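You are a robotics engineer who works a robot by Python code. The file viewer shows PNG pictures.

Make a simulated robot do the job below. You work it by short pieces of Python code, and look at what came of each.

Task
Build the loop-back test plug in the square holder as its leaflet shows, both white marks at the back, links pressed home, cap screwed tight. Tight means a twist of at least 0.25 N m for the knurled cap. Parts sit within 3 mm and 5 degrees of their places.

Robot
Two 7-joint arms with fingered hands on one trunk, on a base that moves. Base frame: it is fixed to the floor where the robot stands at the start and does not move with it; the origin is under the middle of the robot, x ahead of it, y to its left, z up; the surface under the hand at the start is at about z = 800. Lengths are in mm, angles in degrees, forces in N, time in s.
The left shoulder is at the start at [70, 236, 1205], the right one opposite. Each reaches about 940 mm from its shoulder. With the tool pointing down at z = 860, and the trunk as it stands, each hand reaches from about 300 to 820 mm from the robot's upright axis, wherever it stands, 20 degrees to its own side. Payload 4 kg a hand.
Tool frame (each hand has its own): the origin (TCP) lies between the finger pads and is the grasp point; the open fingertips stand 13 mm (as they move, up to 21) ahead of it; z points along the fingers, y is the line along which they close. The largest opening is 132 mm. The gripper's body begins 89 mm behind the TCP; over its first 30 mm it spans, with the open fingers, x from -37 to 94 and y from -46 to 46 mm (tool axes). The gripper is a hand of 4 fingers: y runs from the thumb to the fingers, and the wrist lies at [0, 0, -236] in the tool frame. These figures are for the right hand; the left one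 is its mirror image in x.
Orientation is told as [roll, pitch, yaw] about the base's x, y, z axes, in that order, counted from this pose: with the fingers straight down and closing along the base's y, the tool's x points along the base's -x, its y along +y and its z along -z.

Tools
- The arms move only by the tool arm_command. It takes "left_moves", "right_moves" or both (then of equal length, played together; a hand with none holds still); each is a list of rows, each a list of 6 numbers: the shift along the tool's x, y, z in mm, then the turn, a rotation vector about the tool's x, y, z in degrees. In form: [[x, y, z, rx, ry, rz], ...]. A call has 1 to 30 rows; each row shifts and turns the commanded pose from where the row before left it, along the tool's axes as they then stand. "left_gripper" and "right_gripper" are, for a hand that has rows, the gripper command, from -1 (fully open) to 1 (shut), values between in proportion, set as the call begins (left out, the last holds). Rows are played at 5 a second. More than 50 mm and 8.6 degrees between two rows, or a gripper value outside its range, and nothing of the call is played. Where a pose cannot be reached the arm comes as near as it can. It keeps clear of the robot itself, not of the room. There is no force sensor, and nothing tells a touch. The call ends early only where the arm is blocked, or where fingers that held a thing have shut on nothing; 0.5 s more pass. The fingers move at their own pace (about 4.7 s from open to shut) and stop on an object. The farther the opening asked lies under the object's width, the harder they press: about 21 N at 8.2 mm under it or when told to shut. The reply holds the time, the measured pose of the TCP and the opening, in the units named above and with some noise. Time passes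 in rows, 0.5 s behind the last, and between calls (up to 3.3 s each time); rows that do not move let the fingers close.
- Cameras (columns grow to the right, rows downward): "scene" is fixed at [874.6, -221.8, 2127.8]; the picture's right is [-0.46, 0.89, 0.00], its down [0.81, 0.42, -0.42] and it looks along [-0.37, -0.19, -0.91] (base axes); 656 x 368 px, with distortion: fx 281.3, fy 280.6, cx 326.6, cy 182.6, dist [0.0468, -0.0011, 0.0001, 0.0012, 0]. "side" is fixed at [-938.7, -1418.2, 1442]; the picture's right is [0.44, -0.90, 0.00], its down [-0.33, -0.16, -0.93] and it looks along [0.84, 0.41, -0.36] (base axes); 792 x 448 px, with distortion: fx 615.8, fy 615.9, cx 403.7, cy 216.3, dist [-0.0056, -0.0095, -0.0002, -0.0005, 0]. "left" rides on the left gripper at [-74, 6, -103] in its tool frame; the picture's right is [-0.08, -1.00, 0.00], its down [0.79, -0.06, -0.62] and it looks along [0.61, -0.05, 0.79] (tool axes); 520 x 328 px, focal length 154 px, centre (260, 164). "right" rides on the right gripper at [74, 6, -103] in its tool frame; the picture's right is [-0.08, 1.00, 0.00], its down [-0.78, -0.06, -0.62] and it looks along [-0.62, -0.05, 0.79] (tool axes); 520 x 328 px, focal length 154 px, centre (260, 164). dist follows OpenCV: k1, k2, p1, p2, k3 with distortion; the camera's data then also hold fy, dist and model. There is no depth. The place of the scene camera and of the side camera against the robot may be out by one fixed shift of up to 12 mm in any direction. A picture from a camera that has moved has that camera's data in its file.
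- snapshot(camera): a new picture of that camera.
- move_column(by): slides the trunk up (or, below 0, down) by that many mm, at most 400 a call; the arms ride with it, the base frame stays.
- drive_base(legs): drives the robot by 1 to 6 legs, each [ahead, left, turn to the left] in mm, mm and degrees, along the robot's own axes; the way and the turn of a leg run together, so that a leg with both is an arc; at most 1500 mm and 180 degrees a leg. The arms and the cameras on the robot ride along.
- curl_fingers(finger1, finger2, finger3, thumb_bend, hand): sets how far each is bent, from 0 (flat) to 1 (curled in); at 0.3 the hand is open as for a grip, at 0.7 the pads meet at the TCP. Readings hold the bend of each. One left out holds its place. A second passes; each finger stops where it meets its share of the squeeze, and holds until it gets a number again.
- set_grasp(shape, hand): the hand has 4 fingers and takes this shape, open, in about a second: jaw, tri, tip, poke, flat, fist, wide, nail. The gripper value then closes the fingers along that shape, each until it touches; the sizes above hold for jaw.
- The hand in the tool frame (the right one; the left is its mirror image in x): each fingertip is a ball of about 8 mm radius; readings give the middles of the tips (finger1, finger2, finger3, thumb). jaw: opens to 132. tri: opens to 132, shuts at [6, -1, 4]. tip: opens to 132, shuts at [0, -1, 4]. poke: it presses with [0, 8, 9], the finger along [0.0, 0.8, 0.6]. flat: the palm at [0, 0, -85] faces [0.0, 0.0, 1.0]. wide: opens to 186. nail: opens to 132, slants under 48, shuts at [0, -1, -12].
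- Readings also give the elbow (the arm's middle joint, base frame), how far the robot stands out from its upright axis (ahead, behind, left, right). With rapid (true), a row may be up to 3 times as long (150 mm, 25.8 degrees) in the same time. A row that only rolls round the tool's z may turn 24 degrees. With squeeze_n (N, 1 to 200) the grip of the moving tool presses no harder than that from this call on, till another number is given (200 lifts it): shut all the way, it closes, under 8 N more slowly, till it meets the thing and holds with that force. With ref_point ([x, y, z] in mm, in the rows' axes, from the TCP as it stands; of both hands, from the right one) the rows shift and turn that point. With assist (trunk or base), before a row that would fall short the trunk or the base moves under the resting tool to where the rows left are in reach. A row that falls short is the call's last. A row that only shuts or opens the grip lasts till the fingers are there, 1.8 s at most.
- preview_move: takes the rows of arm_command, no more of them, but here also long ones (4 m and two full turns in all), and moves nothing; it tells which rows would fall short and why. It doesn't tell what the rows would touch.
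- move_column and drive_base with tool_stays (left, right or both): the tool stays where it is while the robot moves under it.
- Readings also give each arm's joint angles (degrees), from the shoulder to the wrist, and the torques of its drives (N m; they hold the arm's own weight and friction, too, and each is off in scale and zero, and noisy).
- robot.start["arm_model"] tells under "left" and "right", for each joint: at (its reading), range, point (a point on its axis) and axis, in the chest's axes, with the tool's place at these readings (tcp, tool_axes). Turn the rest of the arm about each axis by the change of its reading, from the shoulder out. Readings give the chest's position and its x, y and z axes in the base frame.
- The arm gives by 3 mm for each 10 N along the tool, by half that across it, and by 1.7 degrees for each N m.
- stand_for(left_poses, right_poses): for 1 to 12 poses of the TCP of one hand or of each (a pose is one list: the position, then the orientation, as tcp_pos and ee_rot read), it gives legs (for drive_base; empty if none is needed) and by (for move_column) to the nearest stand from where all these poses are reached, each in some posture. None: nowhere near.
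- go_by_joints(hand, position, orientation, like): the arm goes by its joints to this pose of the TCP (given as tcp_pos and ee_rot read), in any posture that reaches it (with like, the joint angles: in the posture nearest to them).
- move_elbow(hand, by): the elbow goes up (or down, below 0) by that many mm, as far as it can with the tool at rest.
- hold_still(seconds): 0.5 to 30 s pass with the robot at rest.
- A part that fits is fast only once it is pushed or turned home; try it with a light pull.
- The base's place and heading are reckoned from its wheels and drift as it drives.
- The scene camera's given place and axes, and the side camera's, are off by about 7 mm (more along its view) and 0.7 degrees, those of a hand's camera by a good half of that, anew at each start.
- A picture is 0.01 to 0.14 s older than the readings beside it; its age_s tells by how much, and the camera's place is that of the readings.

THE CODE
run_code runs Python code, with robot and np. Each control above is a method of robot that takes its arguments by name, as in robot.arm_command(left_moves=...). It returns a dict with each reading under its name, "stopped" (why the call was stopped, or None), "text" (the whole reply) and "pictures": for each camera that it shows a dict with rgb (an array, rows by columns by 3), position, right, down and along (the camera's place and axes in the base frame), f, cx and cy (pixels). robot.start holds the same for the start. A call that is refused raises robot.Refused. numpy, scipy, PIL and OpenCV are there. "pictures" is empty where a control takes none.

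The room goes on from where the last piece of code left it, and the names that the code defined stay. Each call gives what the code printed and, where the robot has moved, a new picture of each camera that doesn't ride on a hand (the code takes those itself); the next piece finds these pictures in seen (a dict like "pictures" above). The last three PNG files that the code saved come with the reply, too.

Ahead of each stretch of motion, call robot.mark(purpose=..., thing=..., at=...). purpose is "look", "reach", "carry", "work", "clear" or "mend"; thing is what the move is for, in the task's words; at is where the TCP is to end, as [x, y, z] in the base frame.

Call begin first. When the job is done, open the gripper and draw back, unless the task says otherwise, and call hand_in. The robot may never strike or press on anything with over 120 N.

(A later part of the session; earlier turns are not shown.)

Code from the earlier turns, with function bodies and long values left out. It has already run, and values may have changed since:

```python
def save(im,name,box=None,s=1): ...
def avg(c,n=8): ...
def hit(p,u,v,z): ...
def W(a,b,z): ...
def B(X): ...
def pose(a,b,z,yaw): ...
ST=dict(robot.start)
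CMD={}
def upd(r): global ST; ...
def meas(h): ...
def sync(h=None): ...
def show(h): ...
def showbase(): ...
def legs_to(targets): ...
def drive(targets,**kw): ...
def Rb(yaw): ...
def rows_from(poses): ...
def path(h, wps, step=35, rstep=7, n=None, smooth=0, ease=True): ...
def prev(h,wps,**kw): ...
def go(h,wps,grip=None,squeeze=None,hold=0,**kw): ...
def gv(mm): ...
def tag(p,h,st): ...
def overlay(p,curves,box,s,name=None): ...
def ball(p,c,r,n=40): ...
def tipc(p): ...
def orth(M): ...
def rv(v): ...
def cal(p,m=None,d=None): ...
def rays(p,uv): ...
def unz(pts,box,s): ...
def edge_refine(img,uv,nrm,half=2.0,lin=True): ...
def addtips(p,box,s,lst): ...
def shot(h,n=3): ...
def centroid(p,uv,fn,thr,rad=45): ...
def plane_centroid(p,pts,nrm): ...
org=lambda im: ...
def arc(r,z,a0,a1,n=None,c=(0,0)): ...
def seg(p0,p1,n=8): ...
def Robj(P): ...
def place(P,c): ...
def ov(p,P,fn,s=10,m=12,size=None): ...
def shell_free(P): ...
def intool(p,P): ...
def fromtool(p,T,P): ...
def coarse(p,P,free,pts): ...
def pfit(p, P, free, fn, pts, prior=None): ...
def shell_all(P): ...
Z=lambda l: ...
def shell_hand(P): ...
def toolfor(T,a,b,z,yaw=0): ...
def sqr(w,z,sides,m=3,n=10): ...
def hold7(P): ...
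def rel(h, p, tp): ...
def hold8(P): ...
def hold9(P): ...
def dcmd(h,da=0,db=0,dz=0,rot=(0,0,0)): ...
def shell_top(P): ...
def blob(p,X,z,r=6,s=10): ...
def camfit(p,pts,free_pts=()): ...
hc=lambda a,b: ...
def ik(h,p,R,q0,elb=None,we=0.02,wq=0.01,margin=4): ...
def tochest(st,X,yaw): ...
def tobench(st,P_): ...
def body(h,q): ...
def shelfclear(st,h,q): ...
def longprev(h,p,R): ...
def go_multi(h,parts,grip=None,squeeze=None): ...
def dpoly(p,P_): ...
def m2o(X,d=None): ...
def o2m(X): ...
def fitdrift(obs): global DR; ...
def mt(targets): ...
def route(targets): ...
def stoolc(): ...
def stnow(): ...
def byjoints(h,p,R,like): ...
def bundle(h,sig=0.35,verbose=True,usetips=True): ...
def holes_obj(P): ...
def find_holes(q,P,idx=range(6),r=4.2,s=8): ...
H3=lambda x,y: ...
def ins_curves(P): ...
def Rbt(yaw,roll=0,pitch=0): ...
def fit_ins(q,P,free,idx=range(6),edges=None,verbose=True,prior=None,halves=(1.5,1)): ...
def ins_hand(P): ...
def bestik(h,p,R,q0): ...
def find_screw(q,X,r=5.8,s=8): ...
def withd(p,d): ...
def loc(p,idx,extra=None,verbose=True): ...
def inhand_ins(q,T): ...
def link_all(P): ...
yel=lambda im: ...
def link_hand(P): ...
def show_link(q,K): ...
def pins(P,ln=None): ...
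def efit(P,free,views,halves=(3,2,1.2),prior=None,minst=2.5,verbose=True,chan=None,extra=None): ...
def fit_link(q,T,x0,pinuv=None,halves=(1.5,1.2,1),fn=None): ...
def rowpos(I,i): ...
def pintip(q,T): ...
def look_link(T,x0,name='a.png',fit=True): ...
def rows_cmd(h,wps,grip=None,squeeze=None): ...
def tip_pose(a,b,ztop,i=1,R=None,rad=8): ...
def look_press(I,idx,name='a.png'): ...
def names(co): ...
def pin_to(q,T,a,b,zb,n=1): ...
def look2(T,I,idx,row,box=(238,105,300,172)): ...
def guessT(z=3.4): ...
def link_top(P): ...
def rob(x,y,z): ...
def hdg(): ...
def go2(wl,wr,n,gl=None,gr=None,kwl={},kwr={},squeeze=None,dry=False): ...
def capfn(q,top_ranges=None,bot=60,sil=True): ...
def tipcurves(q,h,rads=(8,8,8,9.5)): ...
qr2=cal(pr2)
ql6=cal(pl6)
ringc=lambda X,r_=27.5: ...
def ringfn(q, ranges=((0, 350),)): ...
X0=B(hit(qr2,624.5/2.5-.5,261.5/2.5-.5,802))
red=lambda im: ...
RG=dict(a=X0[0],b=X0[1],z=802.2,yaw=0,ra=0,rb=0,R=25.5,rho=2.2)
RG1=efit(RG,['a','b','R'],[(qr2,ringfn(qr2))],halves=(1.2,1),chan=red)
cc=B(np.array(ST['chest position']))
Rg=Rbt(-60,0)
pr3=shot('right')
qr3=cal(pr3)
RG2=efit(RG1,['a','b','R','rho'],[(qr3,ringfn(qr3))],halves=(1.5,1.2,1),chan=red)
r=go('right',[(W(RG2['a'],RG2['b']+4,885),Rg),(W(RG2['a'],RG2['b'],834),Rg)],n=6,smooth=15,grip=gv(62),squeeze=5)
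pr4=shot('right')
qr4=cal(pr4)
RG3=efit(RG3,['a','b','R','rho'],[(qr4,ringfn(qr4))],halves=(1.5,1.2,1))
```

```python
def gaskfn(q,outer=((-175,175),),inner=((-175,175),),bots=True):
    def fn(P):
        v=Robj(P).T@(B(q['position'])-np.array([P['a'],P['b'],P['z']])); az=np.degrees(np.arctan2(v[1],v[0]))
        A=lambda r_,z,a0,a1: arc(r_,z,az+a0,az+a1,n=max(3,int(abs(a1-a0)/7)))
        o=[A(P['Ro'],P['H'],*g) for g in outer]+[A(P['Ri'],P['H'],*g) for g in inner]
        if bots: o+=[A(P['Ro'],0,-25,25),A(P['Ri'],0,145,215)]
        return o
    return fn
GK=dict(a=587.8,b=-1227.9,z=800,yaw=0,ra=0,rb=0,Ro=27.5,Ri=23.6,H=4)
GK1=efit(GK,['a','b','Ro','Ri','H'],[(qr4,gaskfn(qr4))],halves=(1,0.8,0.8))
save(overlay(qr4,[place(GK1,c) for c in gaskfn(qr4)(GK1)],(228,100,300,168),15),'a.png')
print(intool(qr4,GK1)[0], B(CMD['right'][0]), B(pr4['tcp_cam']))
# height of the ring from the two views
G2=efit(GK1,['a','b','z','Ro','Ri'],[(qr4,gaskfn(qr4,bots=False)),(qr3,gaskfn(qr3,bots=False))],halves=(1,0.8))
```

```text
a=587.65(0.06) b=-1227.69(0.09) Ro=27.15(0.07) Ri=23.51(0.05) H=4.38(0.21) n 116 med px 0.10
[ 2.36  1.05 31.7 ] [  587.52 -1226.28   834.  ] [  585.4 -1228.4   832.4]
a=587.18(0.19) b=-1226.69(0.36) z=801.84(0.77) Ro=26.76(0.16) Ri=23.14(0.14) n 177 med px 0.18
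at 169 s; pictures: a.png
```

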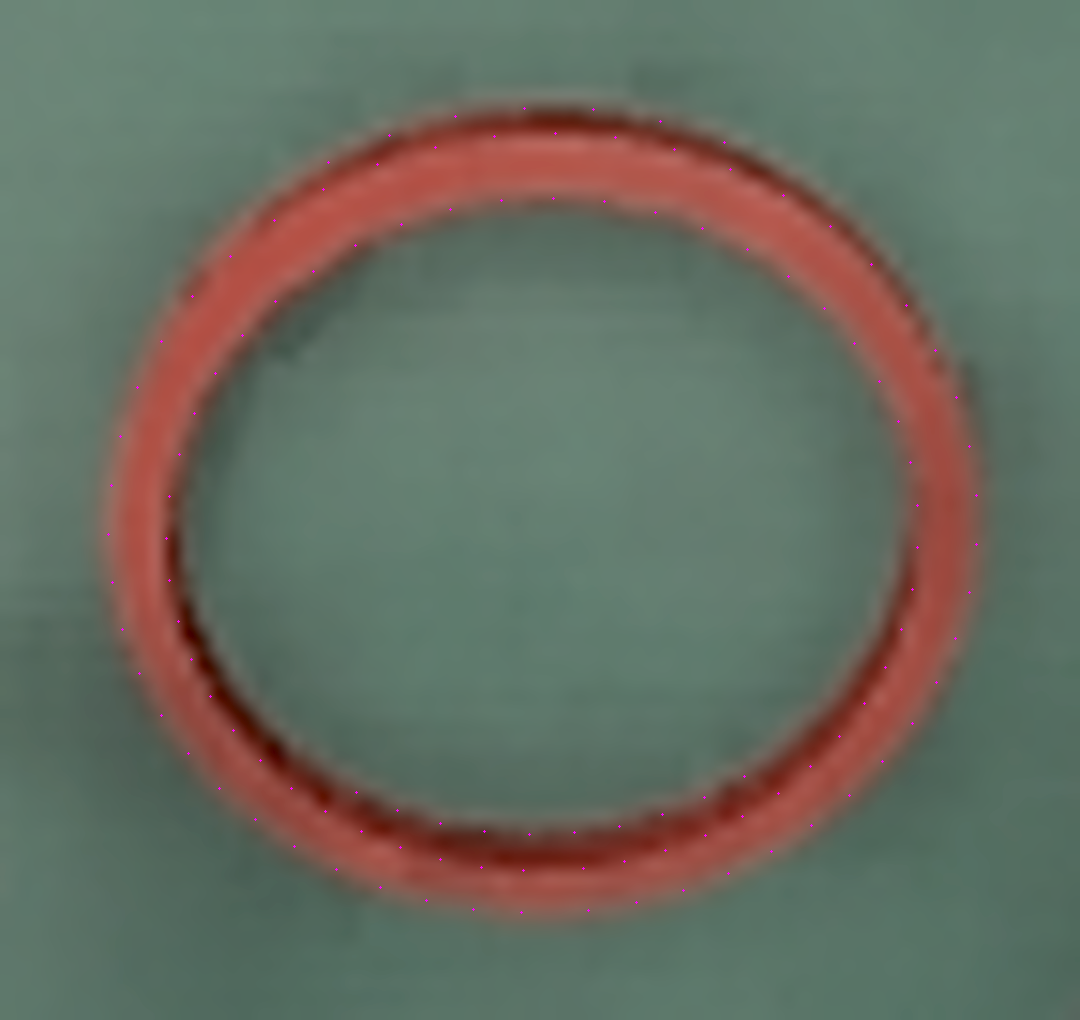

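```python
Rg=CMD['right'][1]; pc=CMD['right'][0]+Rg@np.array([2.3,1.5,0]); pc[2]=817.5
r=go('right',[(pc,Rg)],n=3)
def lookring(G,name='a.png',free=('a','b')):
    p=shot('right'); q=cal(p); print('tcp',B(q['tcp']),B(p['tcp_cam']),'cmd',B(CMD['right'][0]),'tau',ST['right_joint torques'],ST['right_fingertips'])
    G=efit(G,list(free),[(q,gaskfn(q,outer=((-25,50),(150,215)),bots=True))],halves=(2,1.2,0.8)); T=intool(q,G); print('in tool',T[0],T[1][:,2])
    save(overlay(q,[place(G,c) for c in gaskfn(q)(G)],(205,100,335,190),9),name); return q,G
q,GK2=lookring(GK1)
overlay(avg('side',3),[],(570,290,680,380),10,'b.png')
```

```text
err [-0.59 -0.57 -1.2 ] [-0.1  -0.02  0.2 ]
tcp [  587.08 -1224.12   816.3 ] [  586.54 -1224.17   815.85] cmd [  587.67 -1223.54   817.5 ] tau [6.68, 21.34, -0.9, -5.39, -0.04, 0.07, 0.04] [[23.0, 39.0, 4.8], [0.0, 38.9, 3.8], [-22.9, 38.8, 4.9], [-0.2, -41.4, 4.2]]
a=586.20(0.06) b=-1226.69(0.05) n 86 med px 0.16
in tool [-1.76 -2.06 16.3 ] [-0.  0. -1.]
at 170 s; pictures: scene, side, a.png, b.png
```

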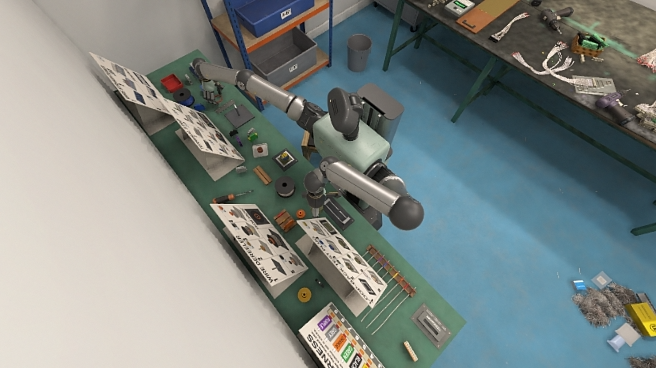

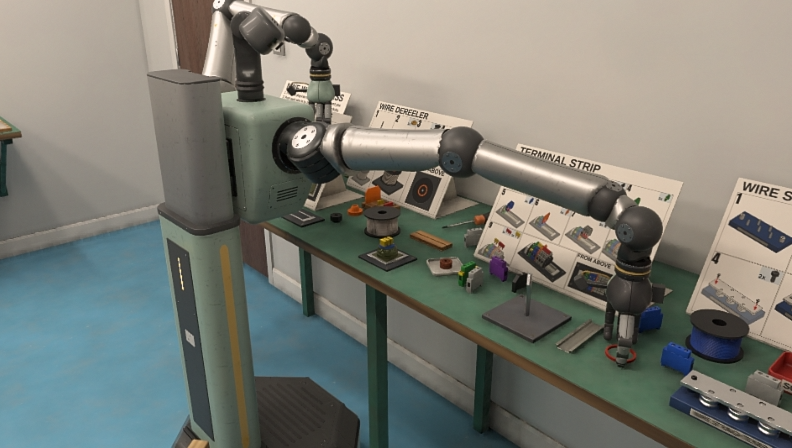

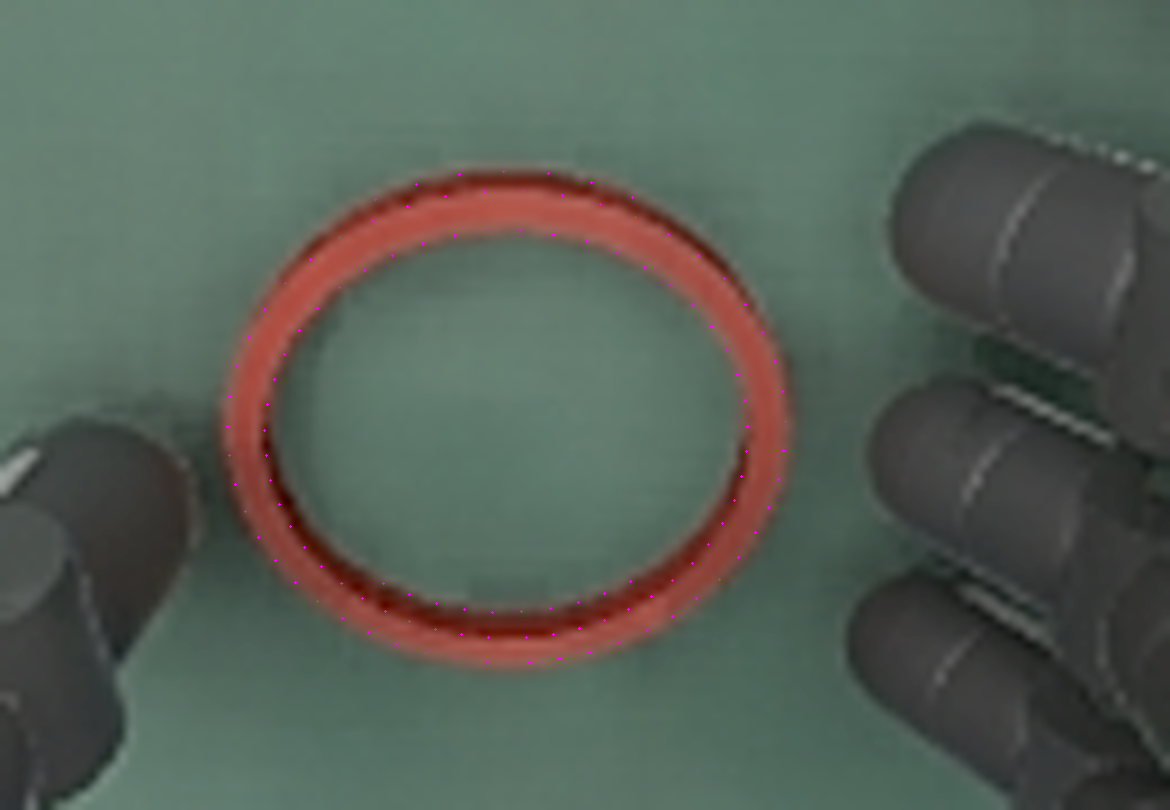

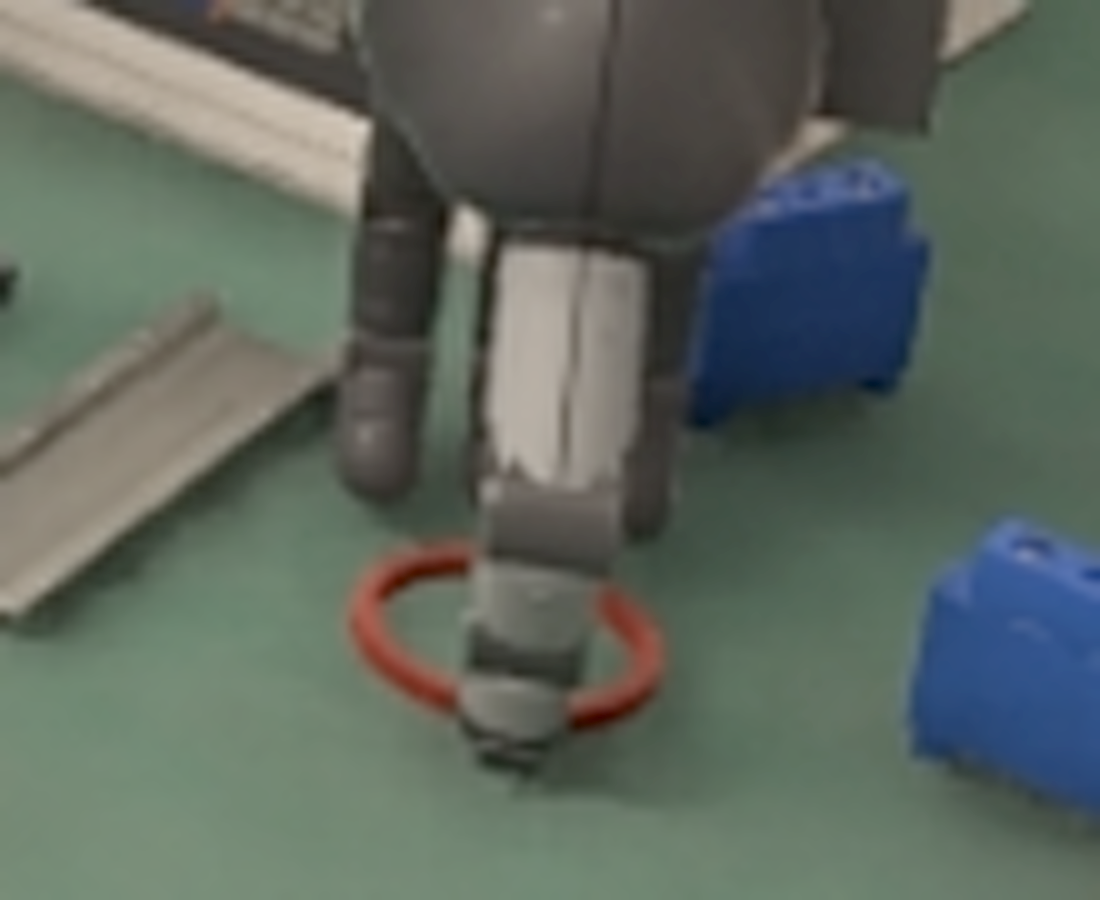

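```python
pc=CMD['right'][0]+Rg@np.array([-1.0,-0.8,1.8])
r=go('right',[(pc,Rg)],n=1)
q,GK2=lookring(GK2)
overlay(avg('side',3),[],(570,290,680,380),10,'b.png')
```

```text
err [-0.52 -0.96 -0.5 ] [-0.1  -0.02  0.2 ]
tcp [  586.96 -1225.77   815.2 ] [  586.22 -1226.09   814.72] cmd [  587.48 -1224.81   815.7 ] tau [5.89, 20.11, -0.98, -5.4, 0.16, 0.13, 0.13] [[23.0, 39.0, 4.8], [0.0, 38.9, 3.8], [-22.9, 38.8, 4.9], [-0.2, -41.4, 4.2]]
a=586.69(0.06) b=-1226.94(0.05) n 85 med px 0.10
in tool [-0.86 -0.81 15.2 ] [-0. -0. -1.]
at 171 s; pictures: scene, side, a.png, b.png
```

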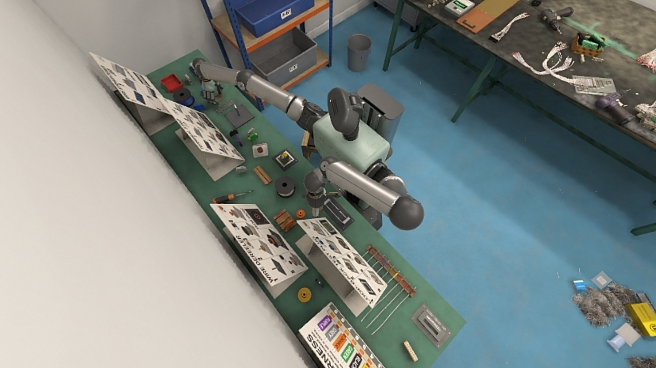

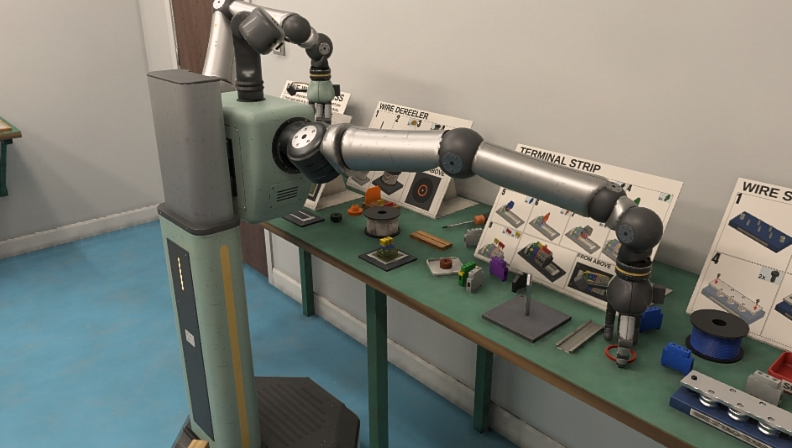

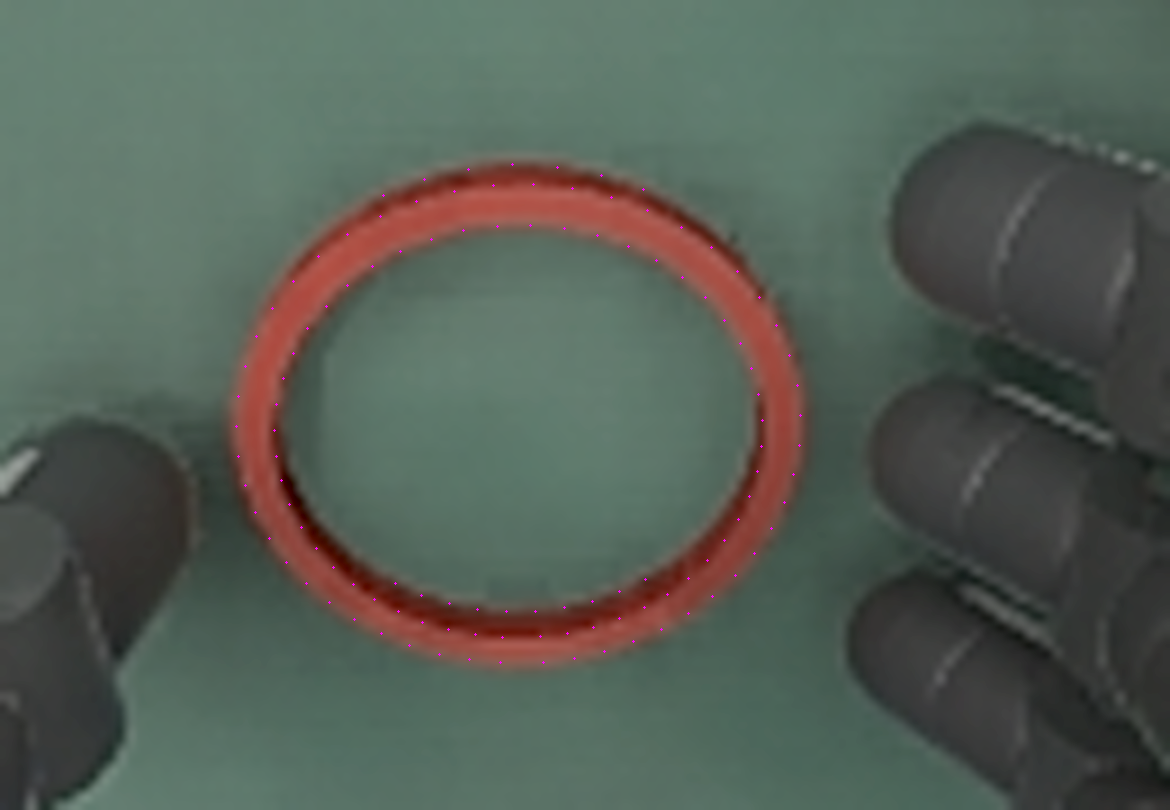

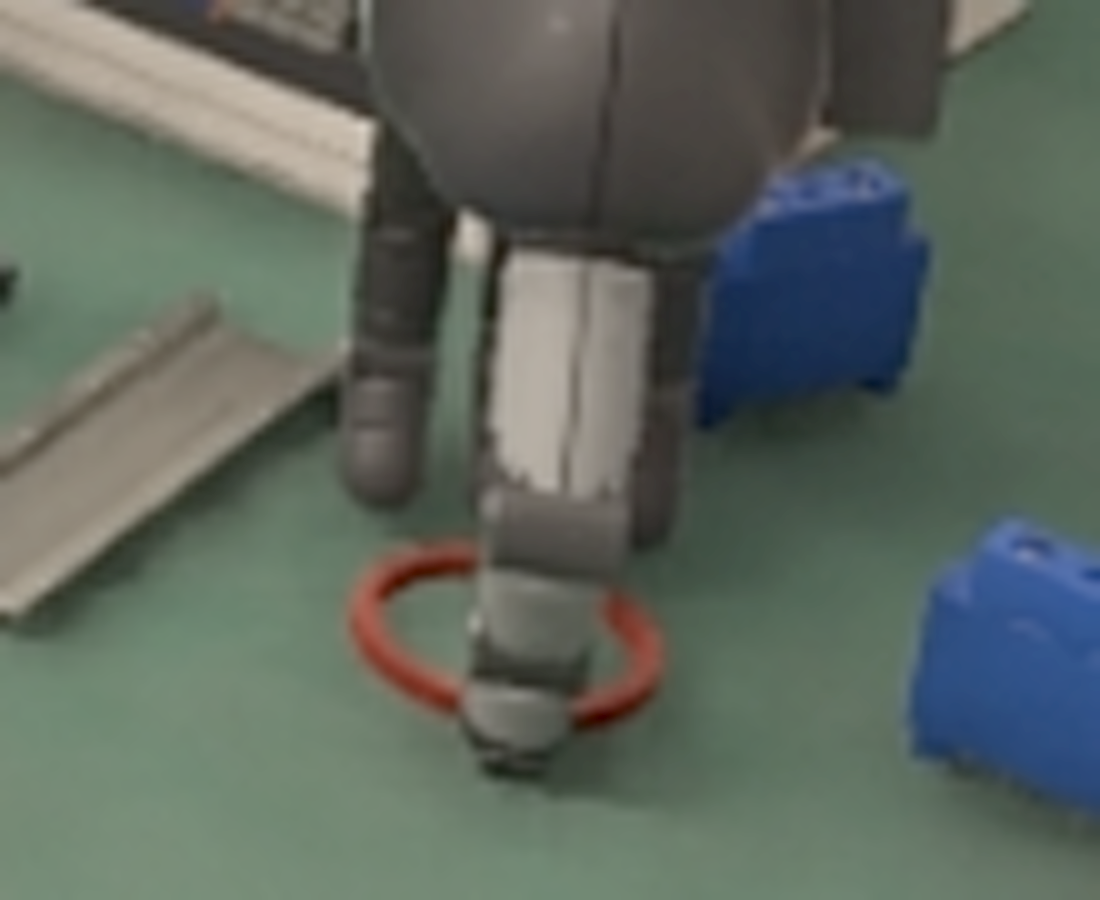

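```python
Rg2=Rbt(-60,-1.0); pc=CMD['right'][0]+Rg@np.array([-0.3,0,0.6])
r=go('right',[(pc,Rg2)],n=1)
q,GK2=lookring(GK2)
overlay(avg('side',3),[],(570,290,680,380),10,'b.png')
```

```text
err [-0.67 -0.7  -0.2 ] [0.2  0.03 0.  ]
tcp [  586.96 -1225.77   814.9 ] [  585.63 -1225.19   814.95] cmd [  587.63 -1225.07   815.1 ] tau [6.66, 18.46, -1.11, -4.85, -0.15, 0.04, -0.02] [[23.0, 39.0, 4.8], [0.0, 38.9, 3.8], [-22.9, 38.8, 4.9], [-0.2, -41.4, 4.2]]
a=586.81(0.05) b=-1226.86(0.05) n 85 med px 0.11
in tool [-0.92 -0.43 14.91] [ 0.   -0.02 -1.  ]
at 172 s; pictures: scene, side, a.png, b.png
```

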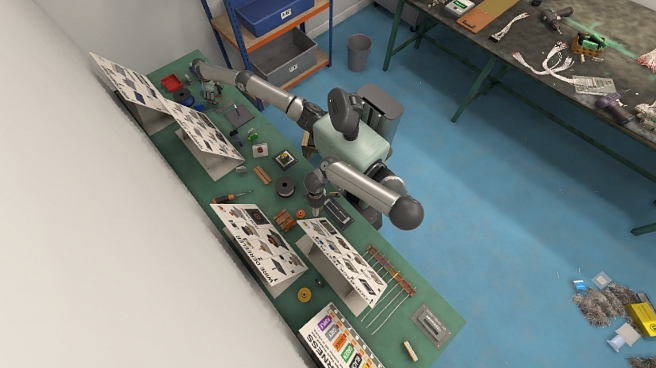

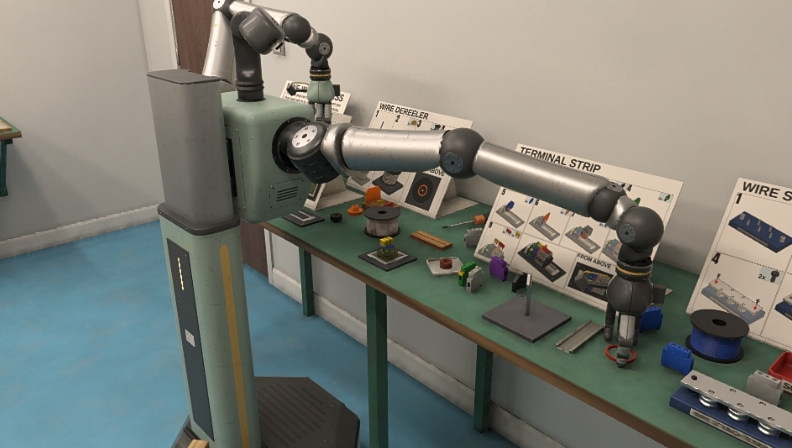

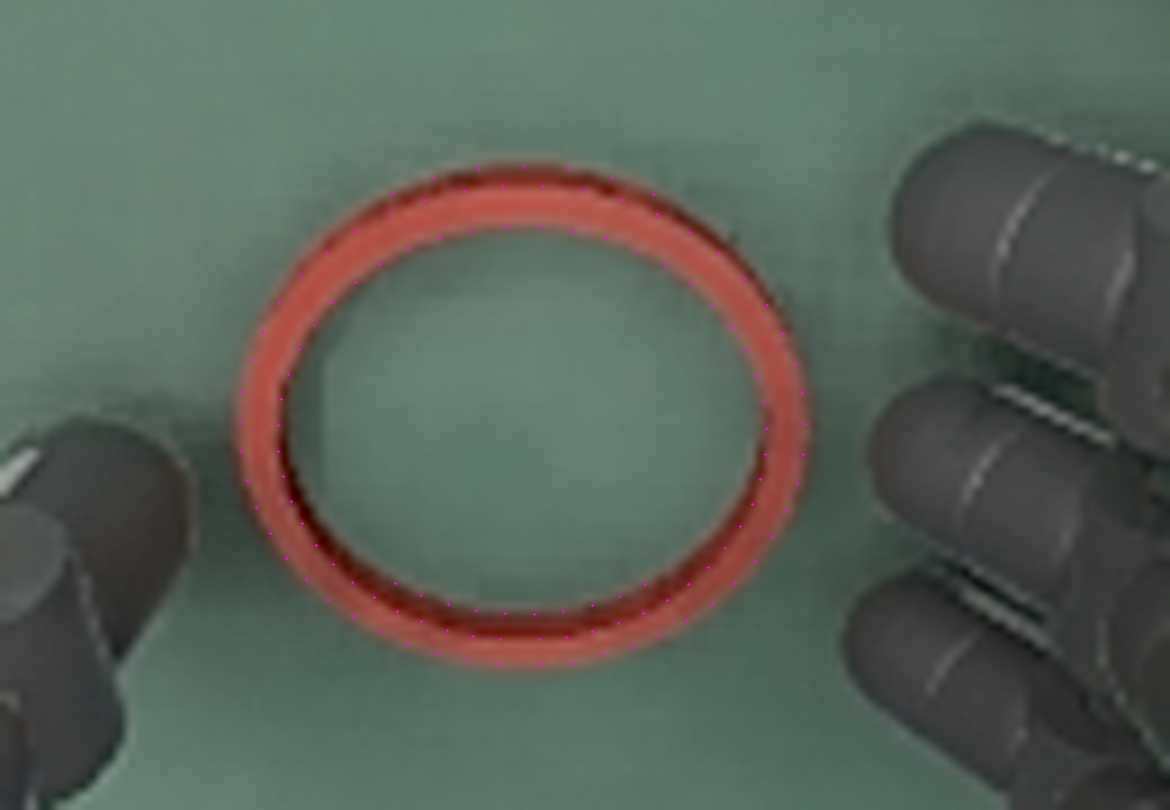

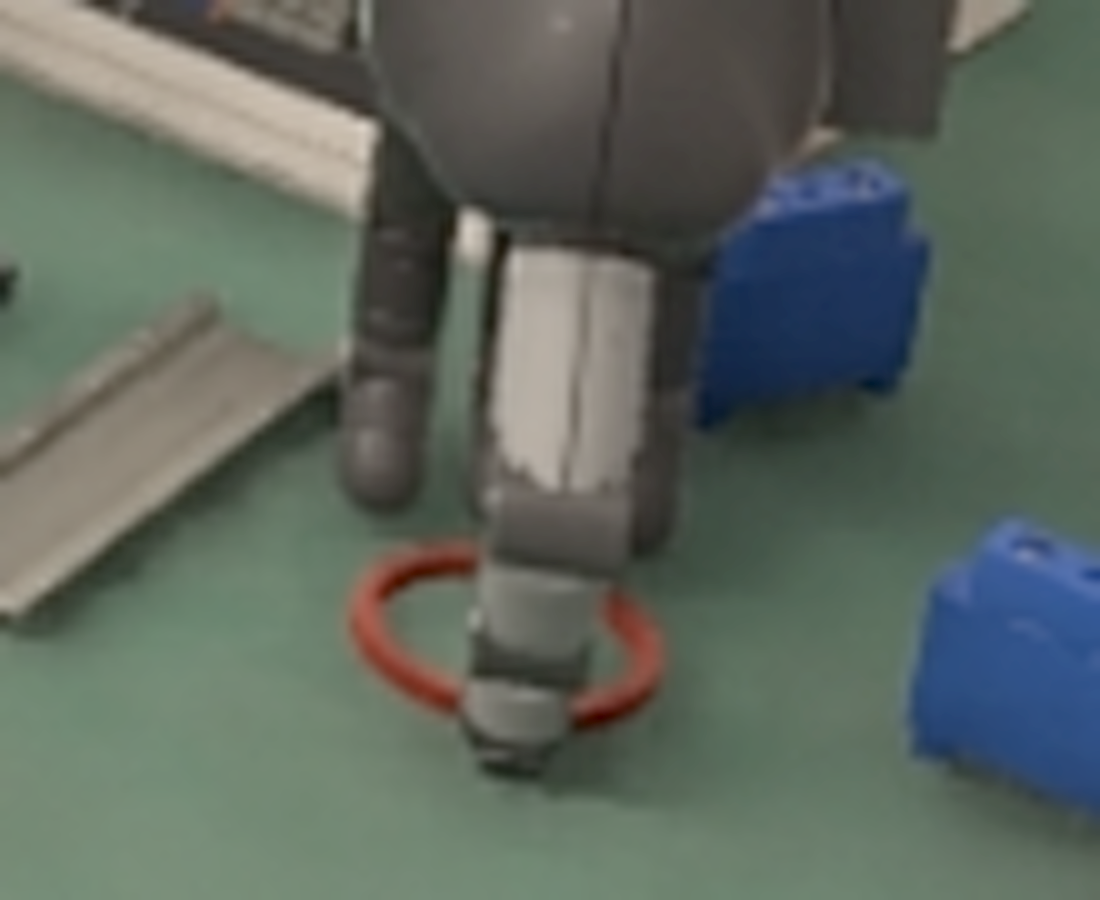

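```python
r=go('right',[CMD['right']],n=1,hold=5,grip=1,squeeze=6)
print(ST['right_finger_gap'],ST['right_bend'],ST['left_fingertips'],ST['left_finger_gap'])
q,GK3=lookring(GK2)
overlay(avg('side',3),[],(570,290,680,380),10,'b.png')
```

```text
err [-0.12 -0.17  0.8 ] [ 0.3   0.05 -0.  ]
32.0 [0.64, 0.58, 0.64, 0.59] [[-22.9, 21.2, 5.7], [-1.1, 31.0, 5.5], [23.3, 22.7, 5.0], [0.0, -33.4, 2.4]] 41.7
tcp [  587.51 -1225.24   815.9 ] [  587.54 -1224.48   816.22] cmd [  587.63 -1225.07   815.1 ] tau [4.93, 16.74, -2.18, -4.7, -0.44, -0.25, 0.06] [[22.7, 18.0, 5.1], [-0.6, 27.1, 4.8], [-23.3, 19.6, 5.8], [0.4, -26.8, 3.5]]
a=586.16(0.08) b=-1227.13(0.07) n 70 med px 0.11
in tool [-1.05 -1.84 15.93] [ 0.01 -0.02 -1.  ]
at 175 s; pictures: scene, side, a.png, b.png
```

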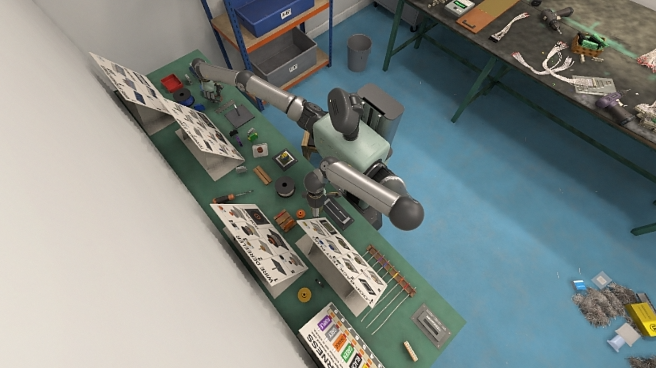

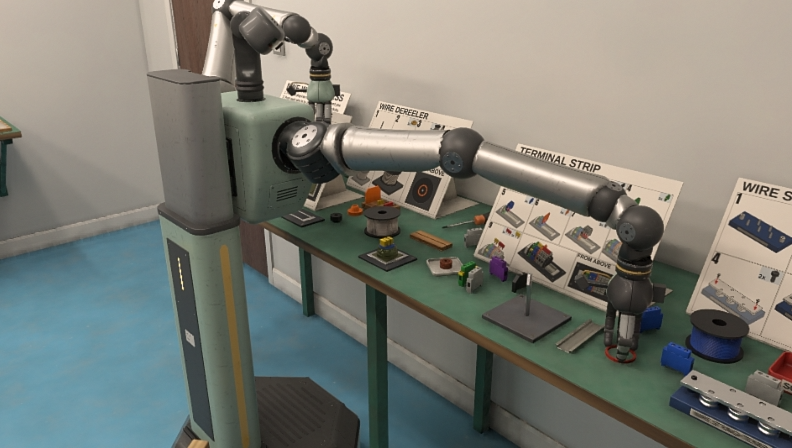

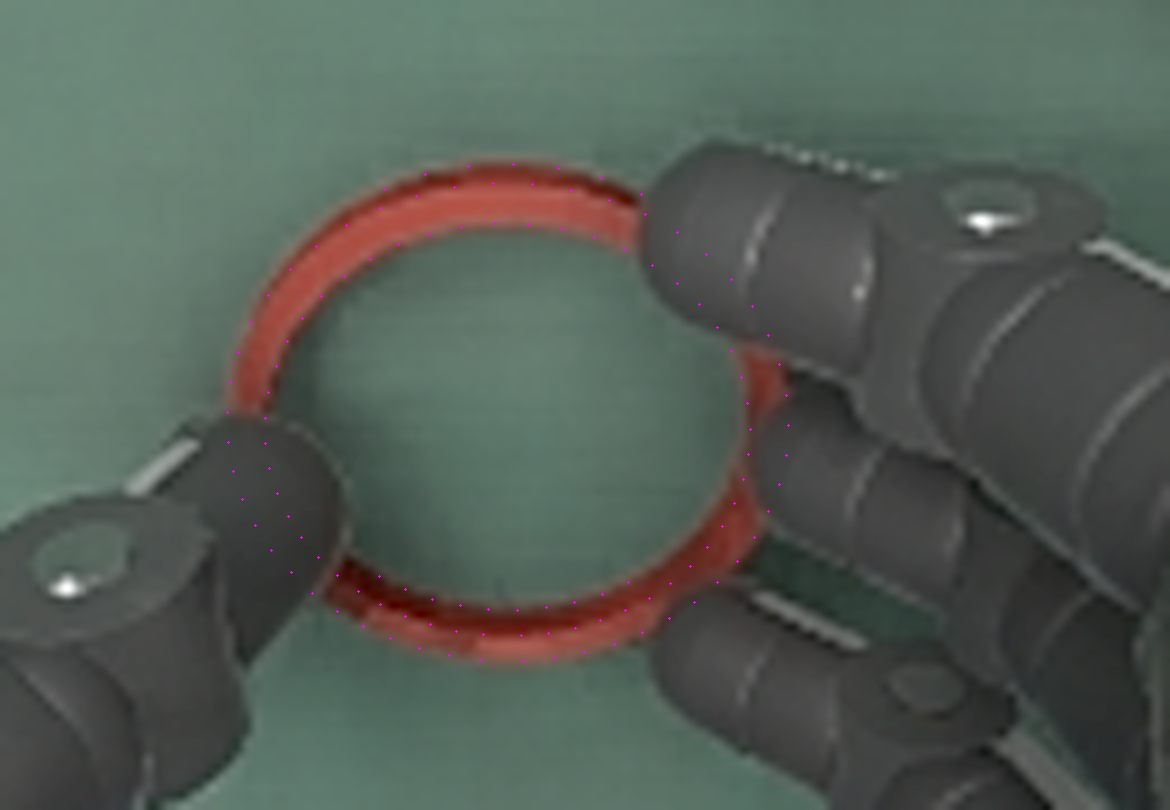

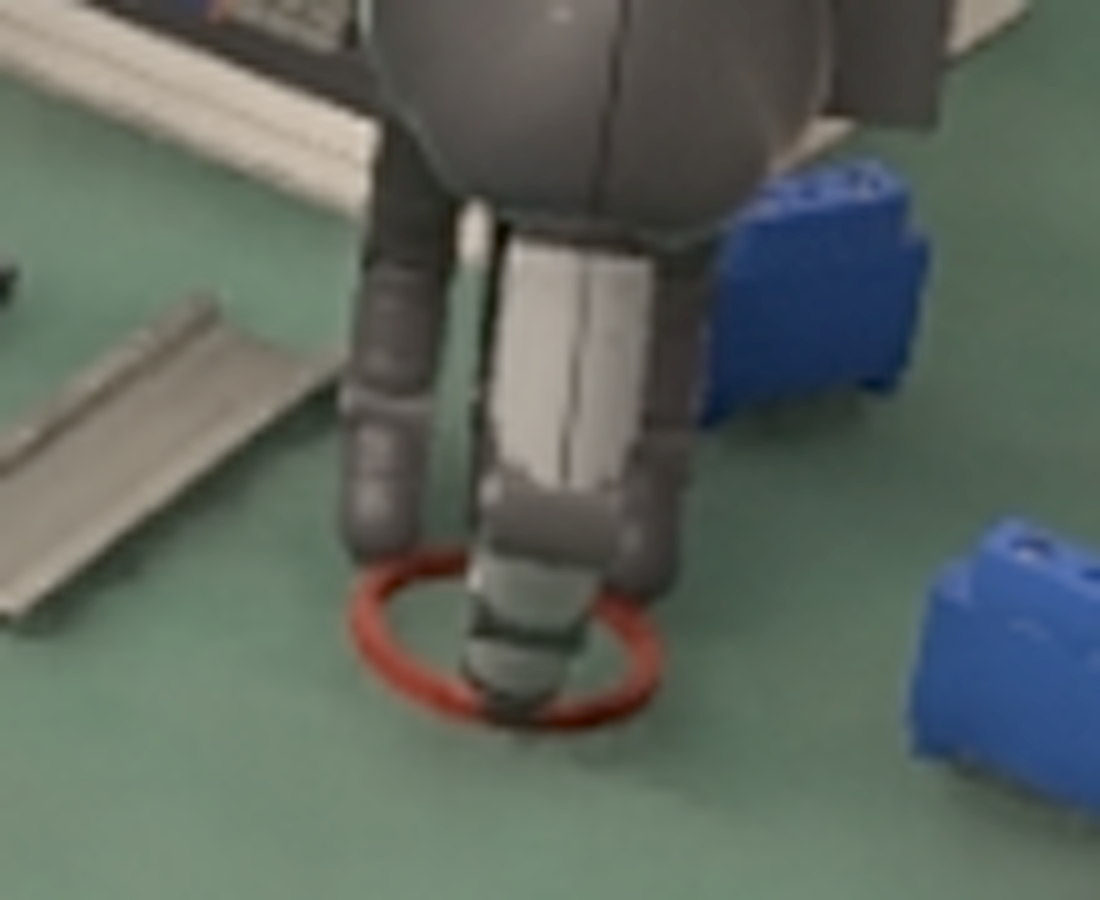

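```python
robot.mark(purpose='mend',thing='red ring',at=(CMD['right'][0]+W(0,0,-2.5)).tolist())
r=go('right',[dcmd('right',0,0,2.5)],n=1,hold=3,grip=gv(58))
q,GK3=lookring(GK2)
overlay(avg('side',3),[],(570,290,680,380),10,'b.png')
```

```text
err [-0.69 -0.07 -0.8 ] [ 0.3   0.05 -0.  ]
tcp [  586.93 -1225.13   816.8 ] [  585.1  -1225.92   817.66] cmd [  587.63 -1225.07   817.6 ] tau [6.2, 20.76, -0.84, -5.22, 0.11, 0.08, 0.08] [[23.1, 36.6, 4.8], [-0.5, 37.3, 4.6], [-23.4, 36.8, 5.6], [0.1, -38.6, 3.7]]
a=585.93(0.06) b=-1227.46(0.05) n 85 med px 0.12
in tool [-1.6  -1.73 16.83] [ 0.   -0.02 -1.  ]
at 176 s; pictures: scene, side, a.png, b.png
```

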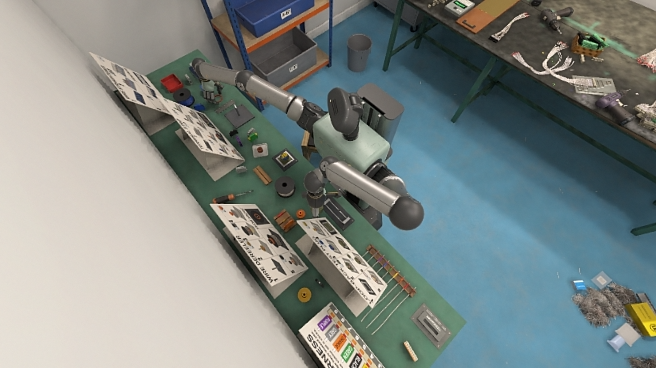

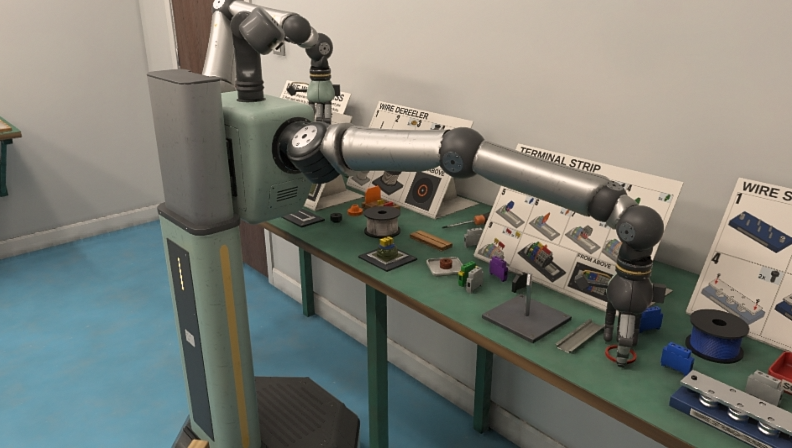

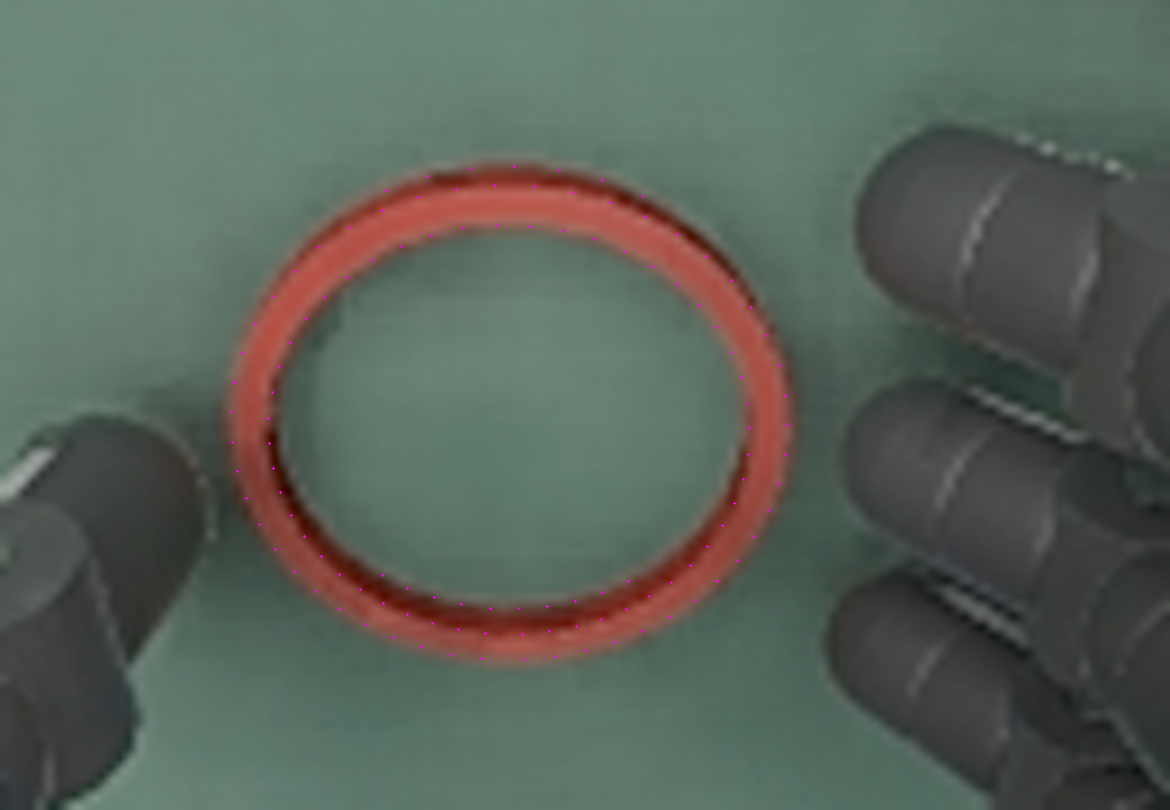

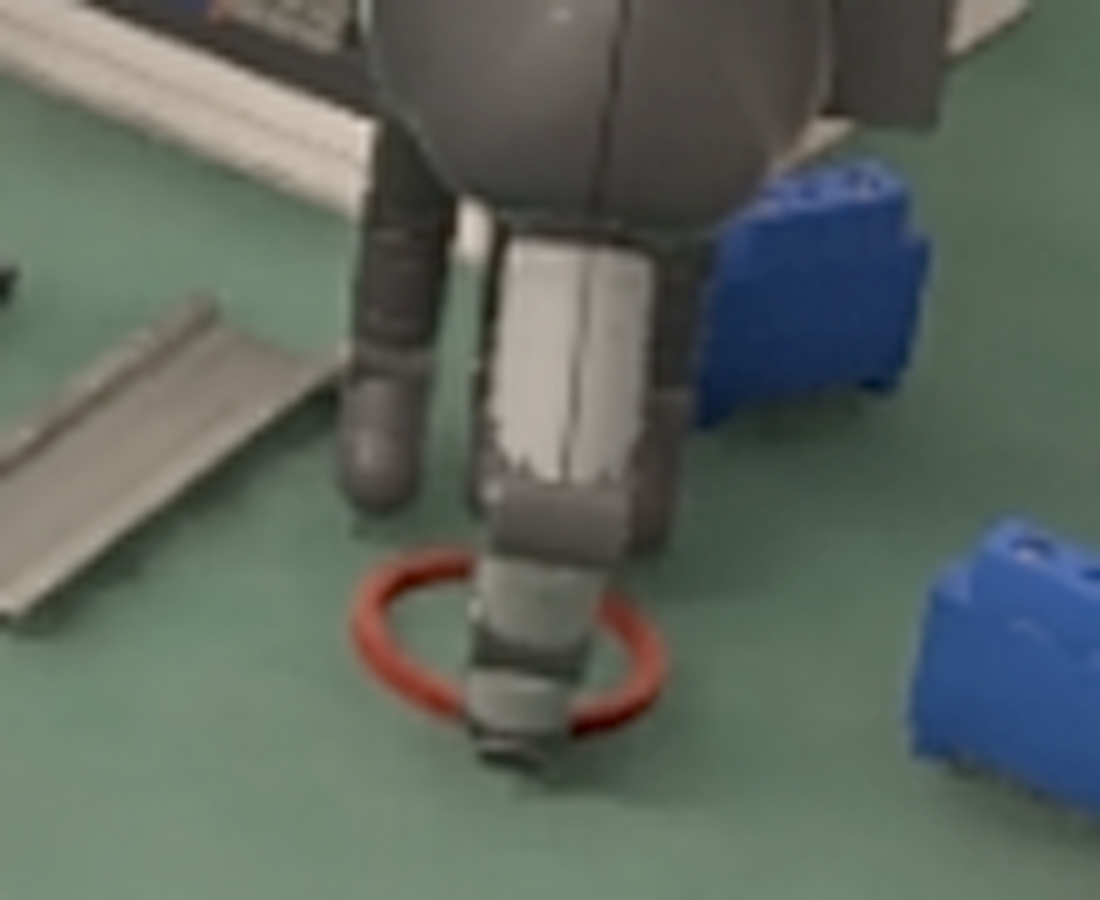

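```python
pc=CMD['right'][0]+Rg@np.array([-1.0,-0.4,0.9])
robot.mark(purpose='reach',thing='red ring',at=pc.tolist())
r=go('right',[(pc,Rg2)],n=1)
q,GK3=lookring(GK3,'c.png')
r=go('right',[CMD['right']],n=1,hold=5,grip=1,squeeze=9)
print(ST['right_finger_gap'],ST['right_bend'])
q,GK4=lookring(GK3)
overlay(avg('side',3),[],(570,290,680,380),10,'b.png')
```

```text
err [-1.26  0.41 -1.2 ] [ 0.3   0.05 -0.  ]
tcp [  586.52 -1225.72   815.5 ] [  585.97 -1224.74   815.8 ] cmd [  587.78 -1226.13   816.7 ] tau [7.0, 19.05, -1.23, -5.5, -0.08, 0.01, 0.06] [[23.1, 36.6, 4.8], [-0.5, 37.3, 4.6], [-23.4, 36.8, 5.6], [0.1, -38.6, 3.7]]
a=584.58(0.05) b=-1227.11(0.05) n 85 med px 0.12
in tool [-0.32 -2.09 15.54] [ 0.01 -0.02 -1.  ]
err [-0.92 -0.21 -0.5 ] [0.3  0.05 0.  ]
29.5 [0.66, 0.61, 0.66, 0.58]
tcp [  586.86 -1226.34   816.2 ] [  585.56 -1226.62   816.88] cmd [  587.78 -1226.13   816.7 ] tau [5.44, 18.14, -0.81, -4.74, 0.01, 0.22, 0.08] [[23.7, 14.9, 5.9], [0.0, 23.7, 4.1], [-23.5, 14.9, 6.0], [0.2, -28.4, 2.8]]
a=584.98(0.12) b=-1227.06(0.09) n 36 med px 0.30
in tool [ 0.24 -1.7  16.23] [ 0.   -0.02 -1.  ]
at 180 s; pictures: scene, side, c.png, a.png, b.png
```

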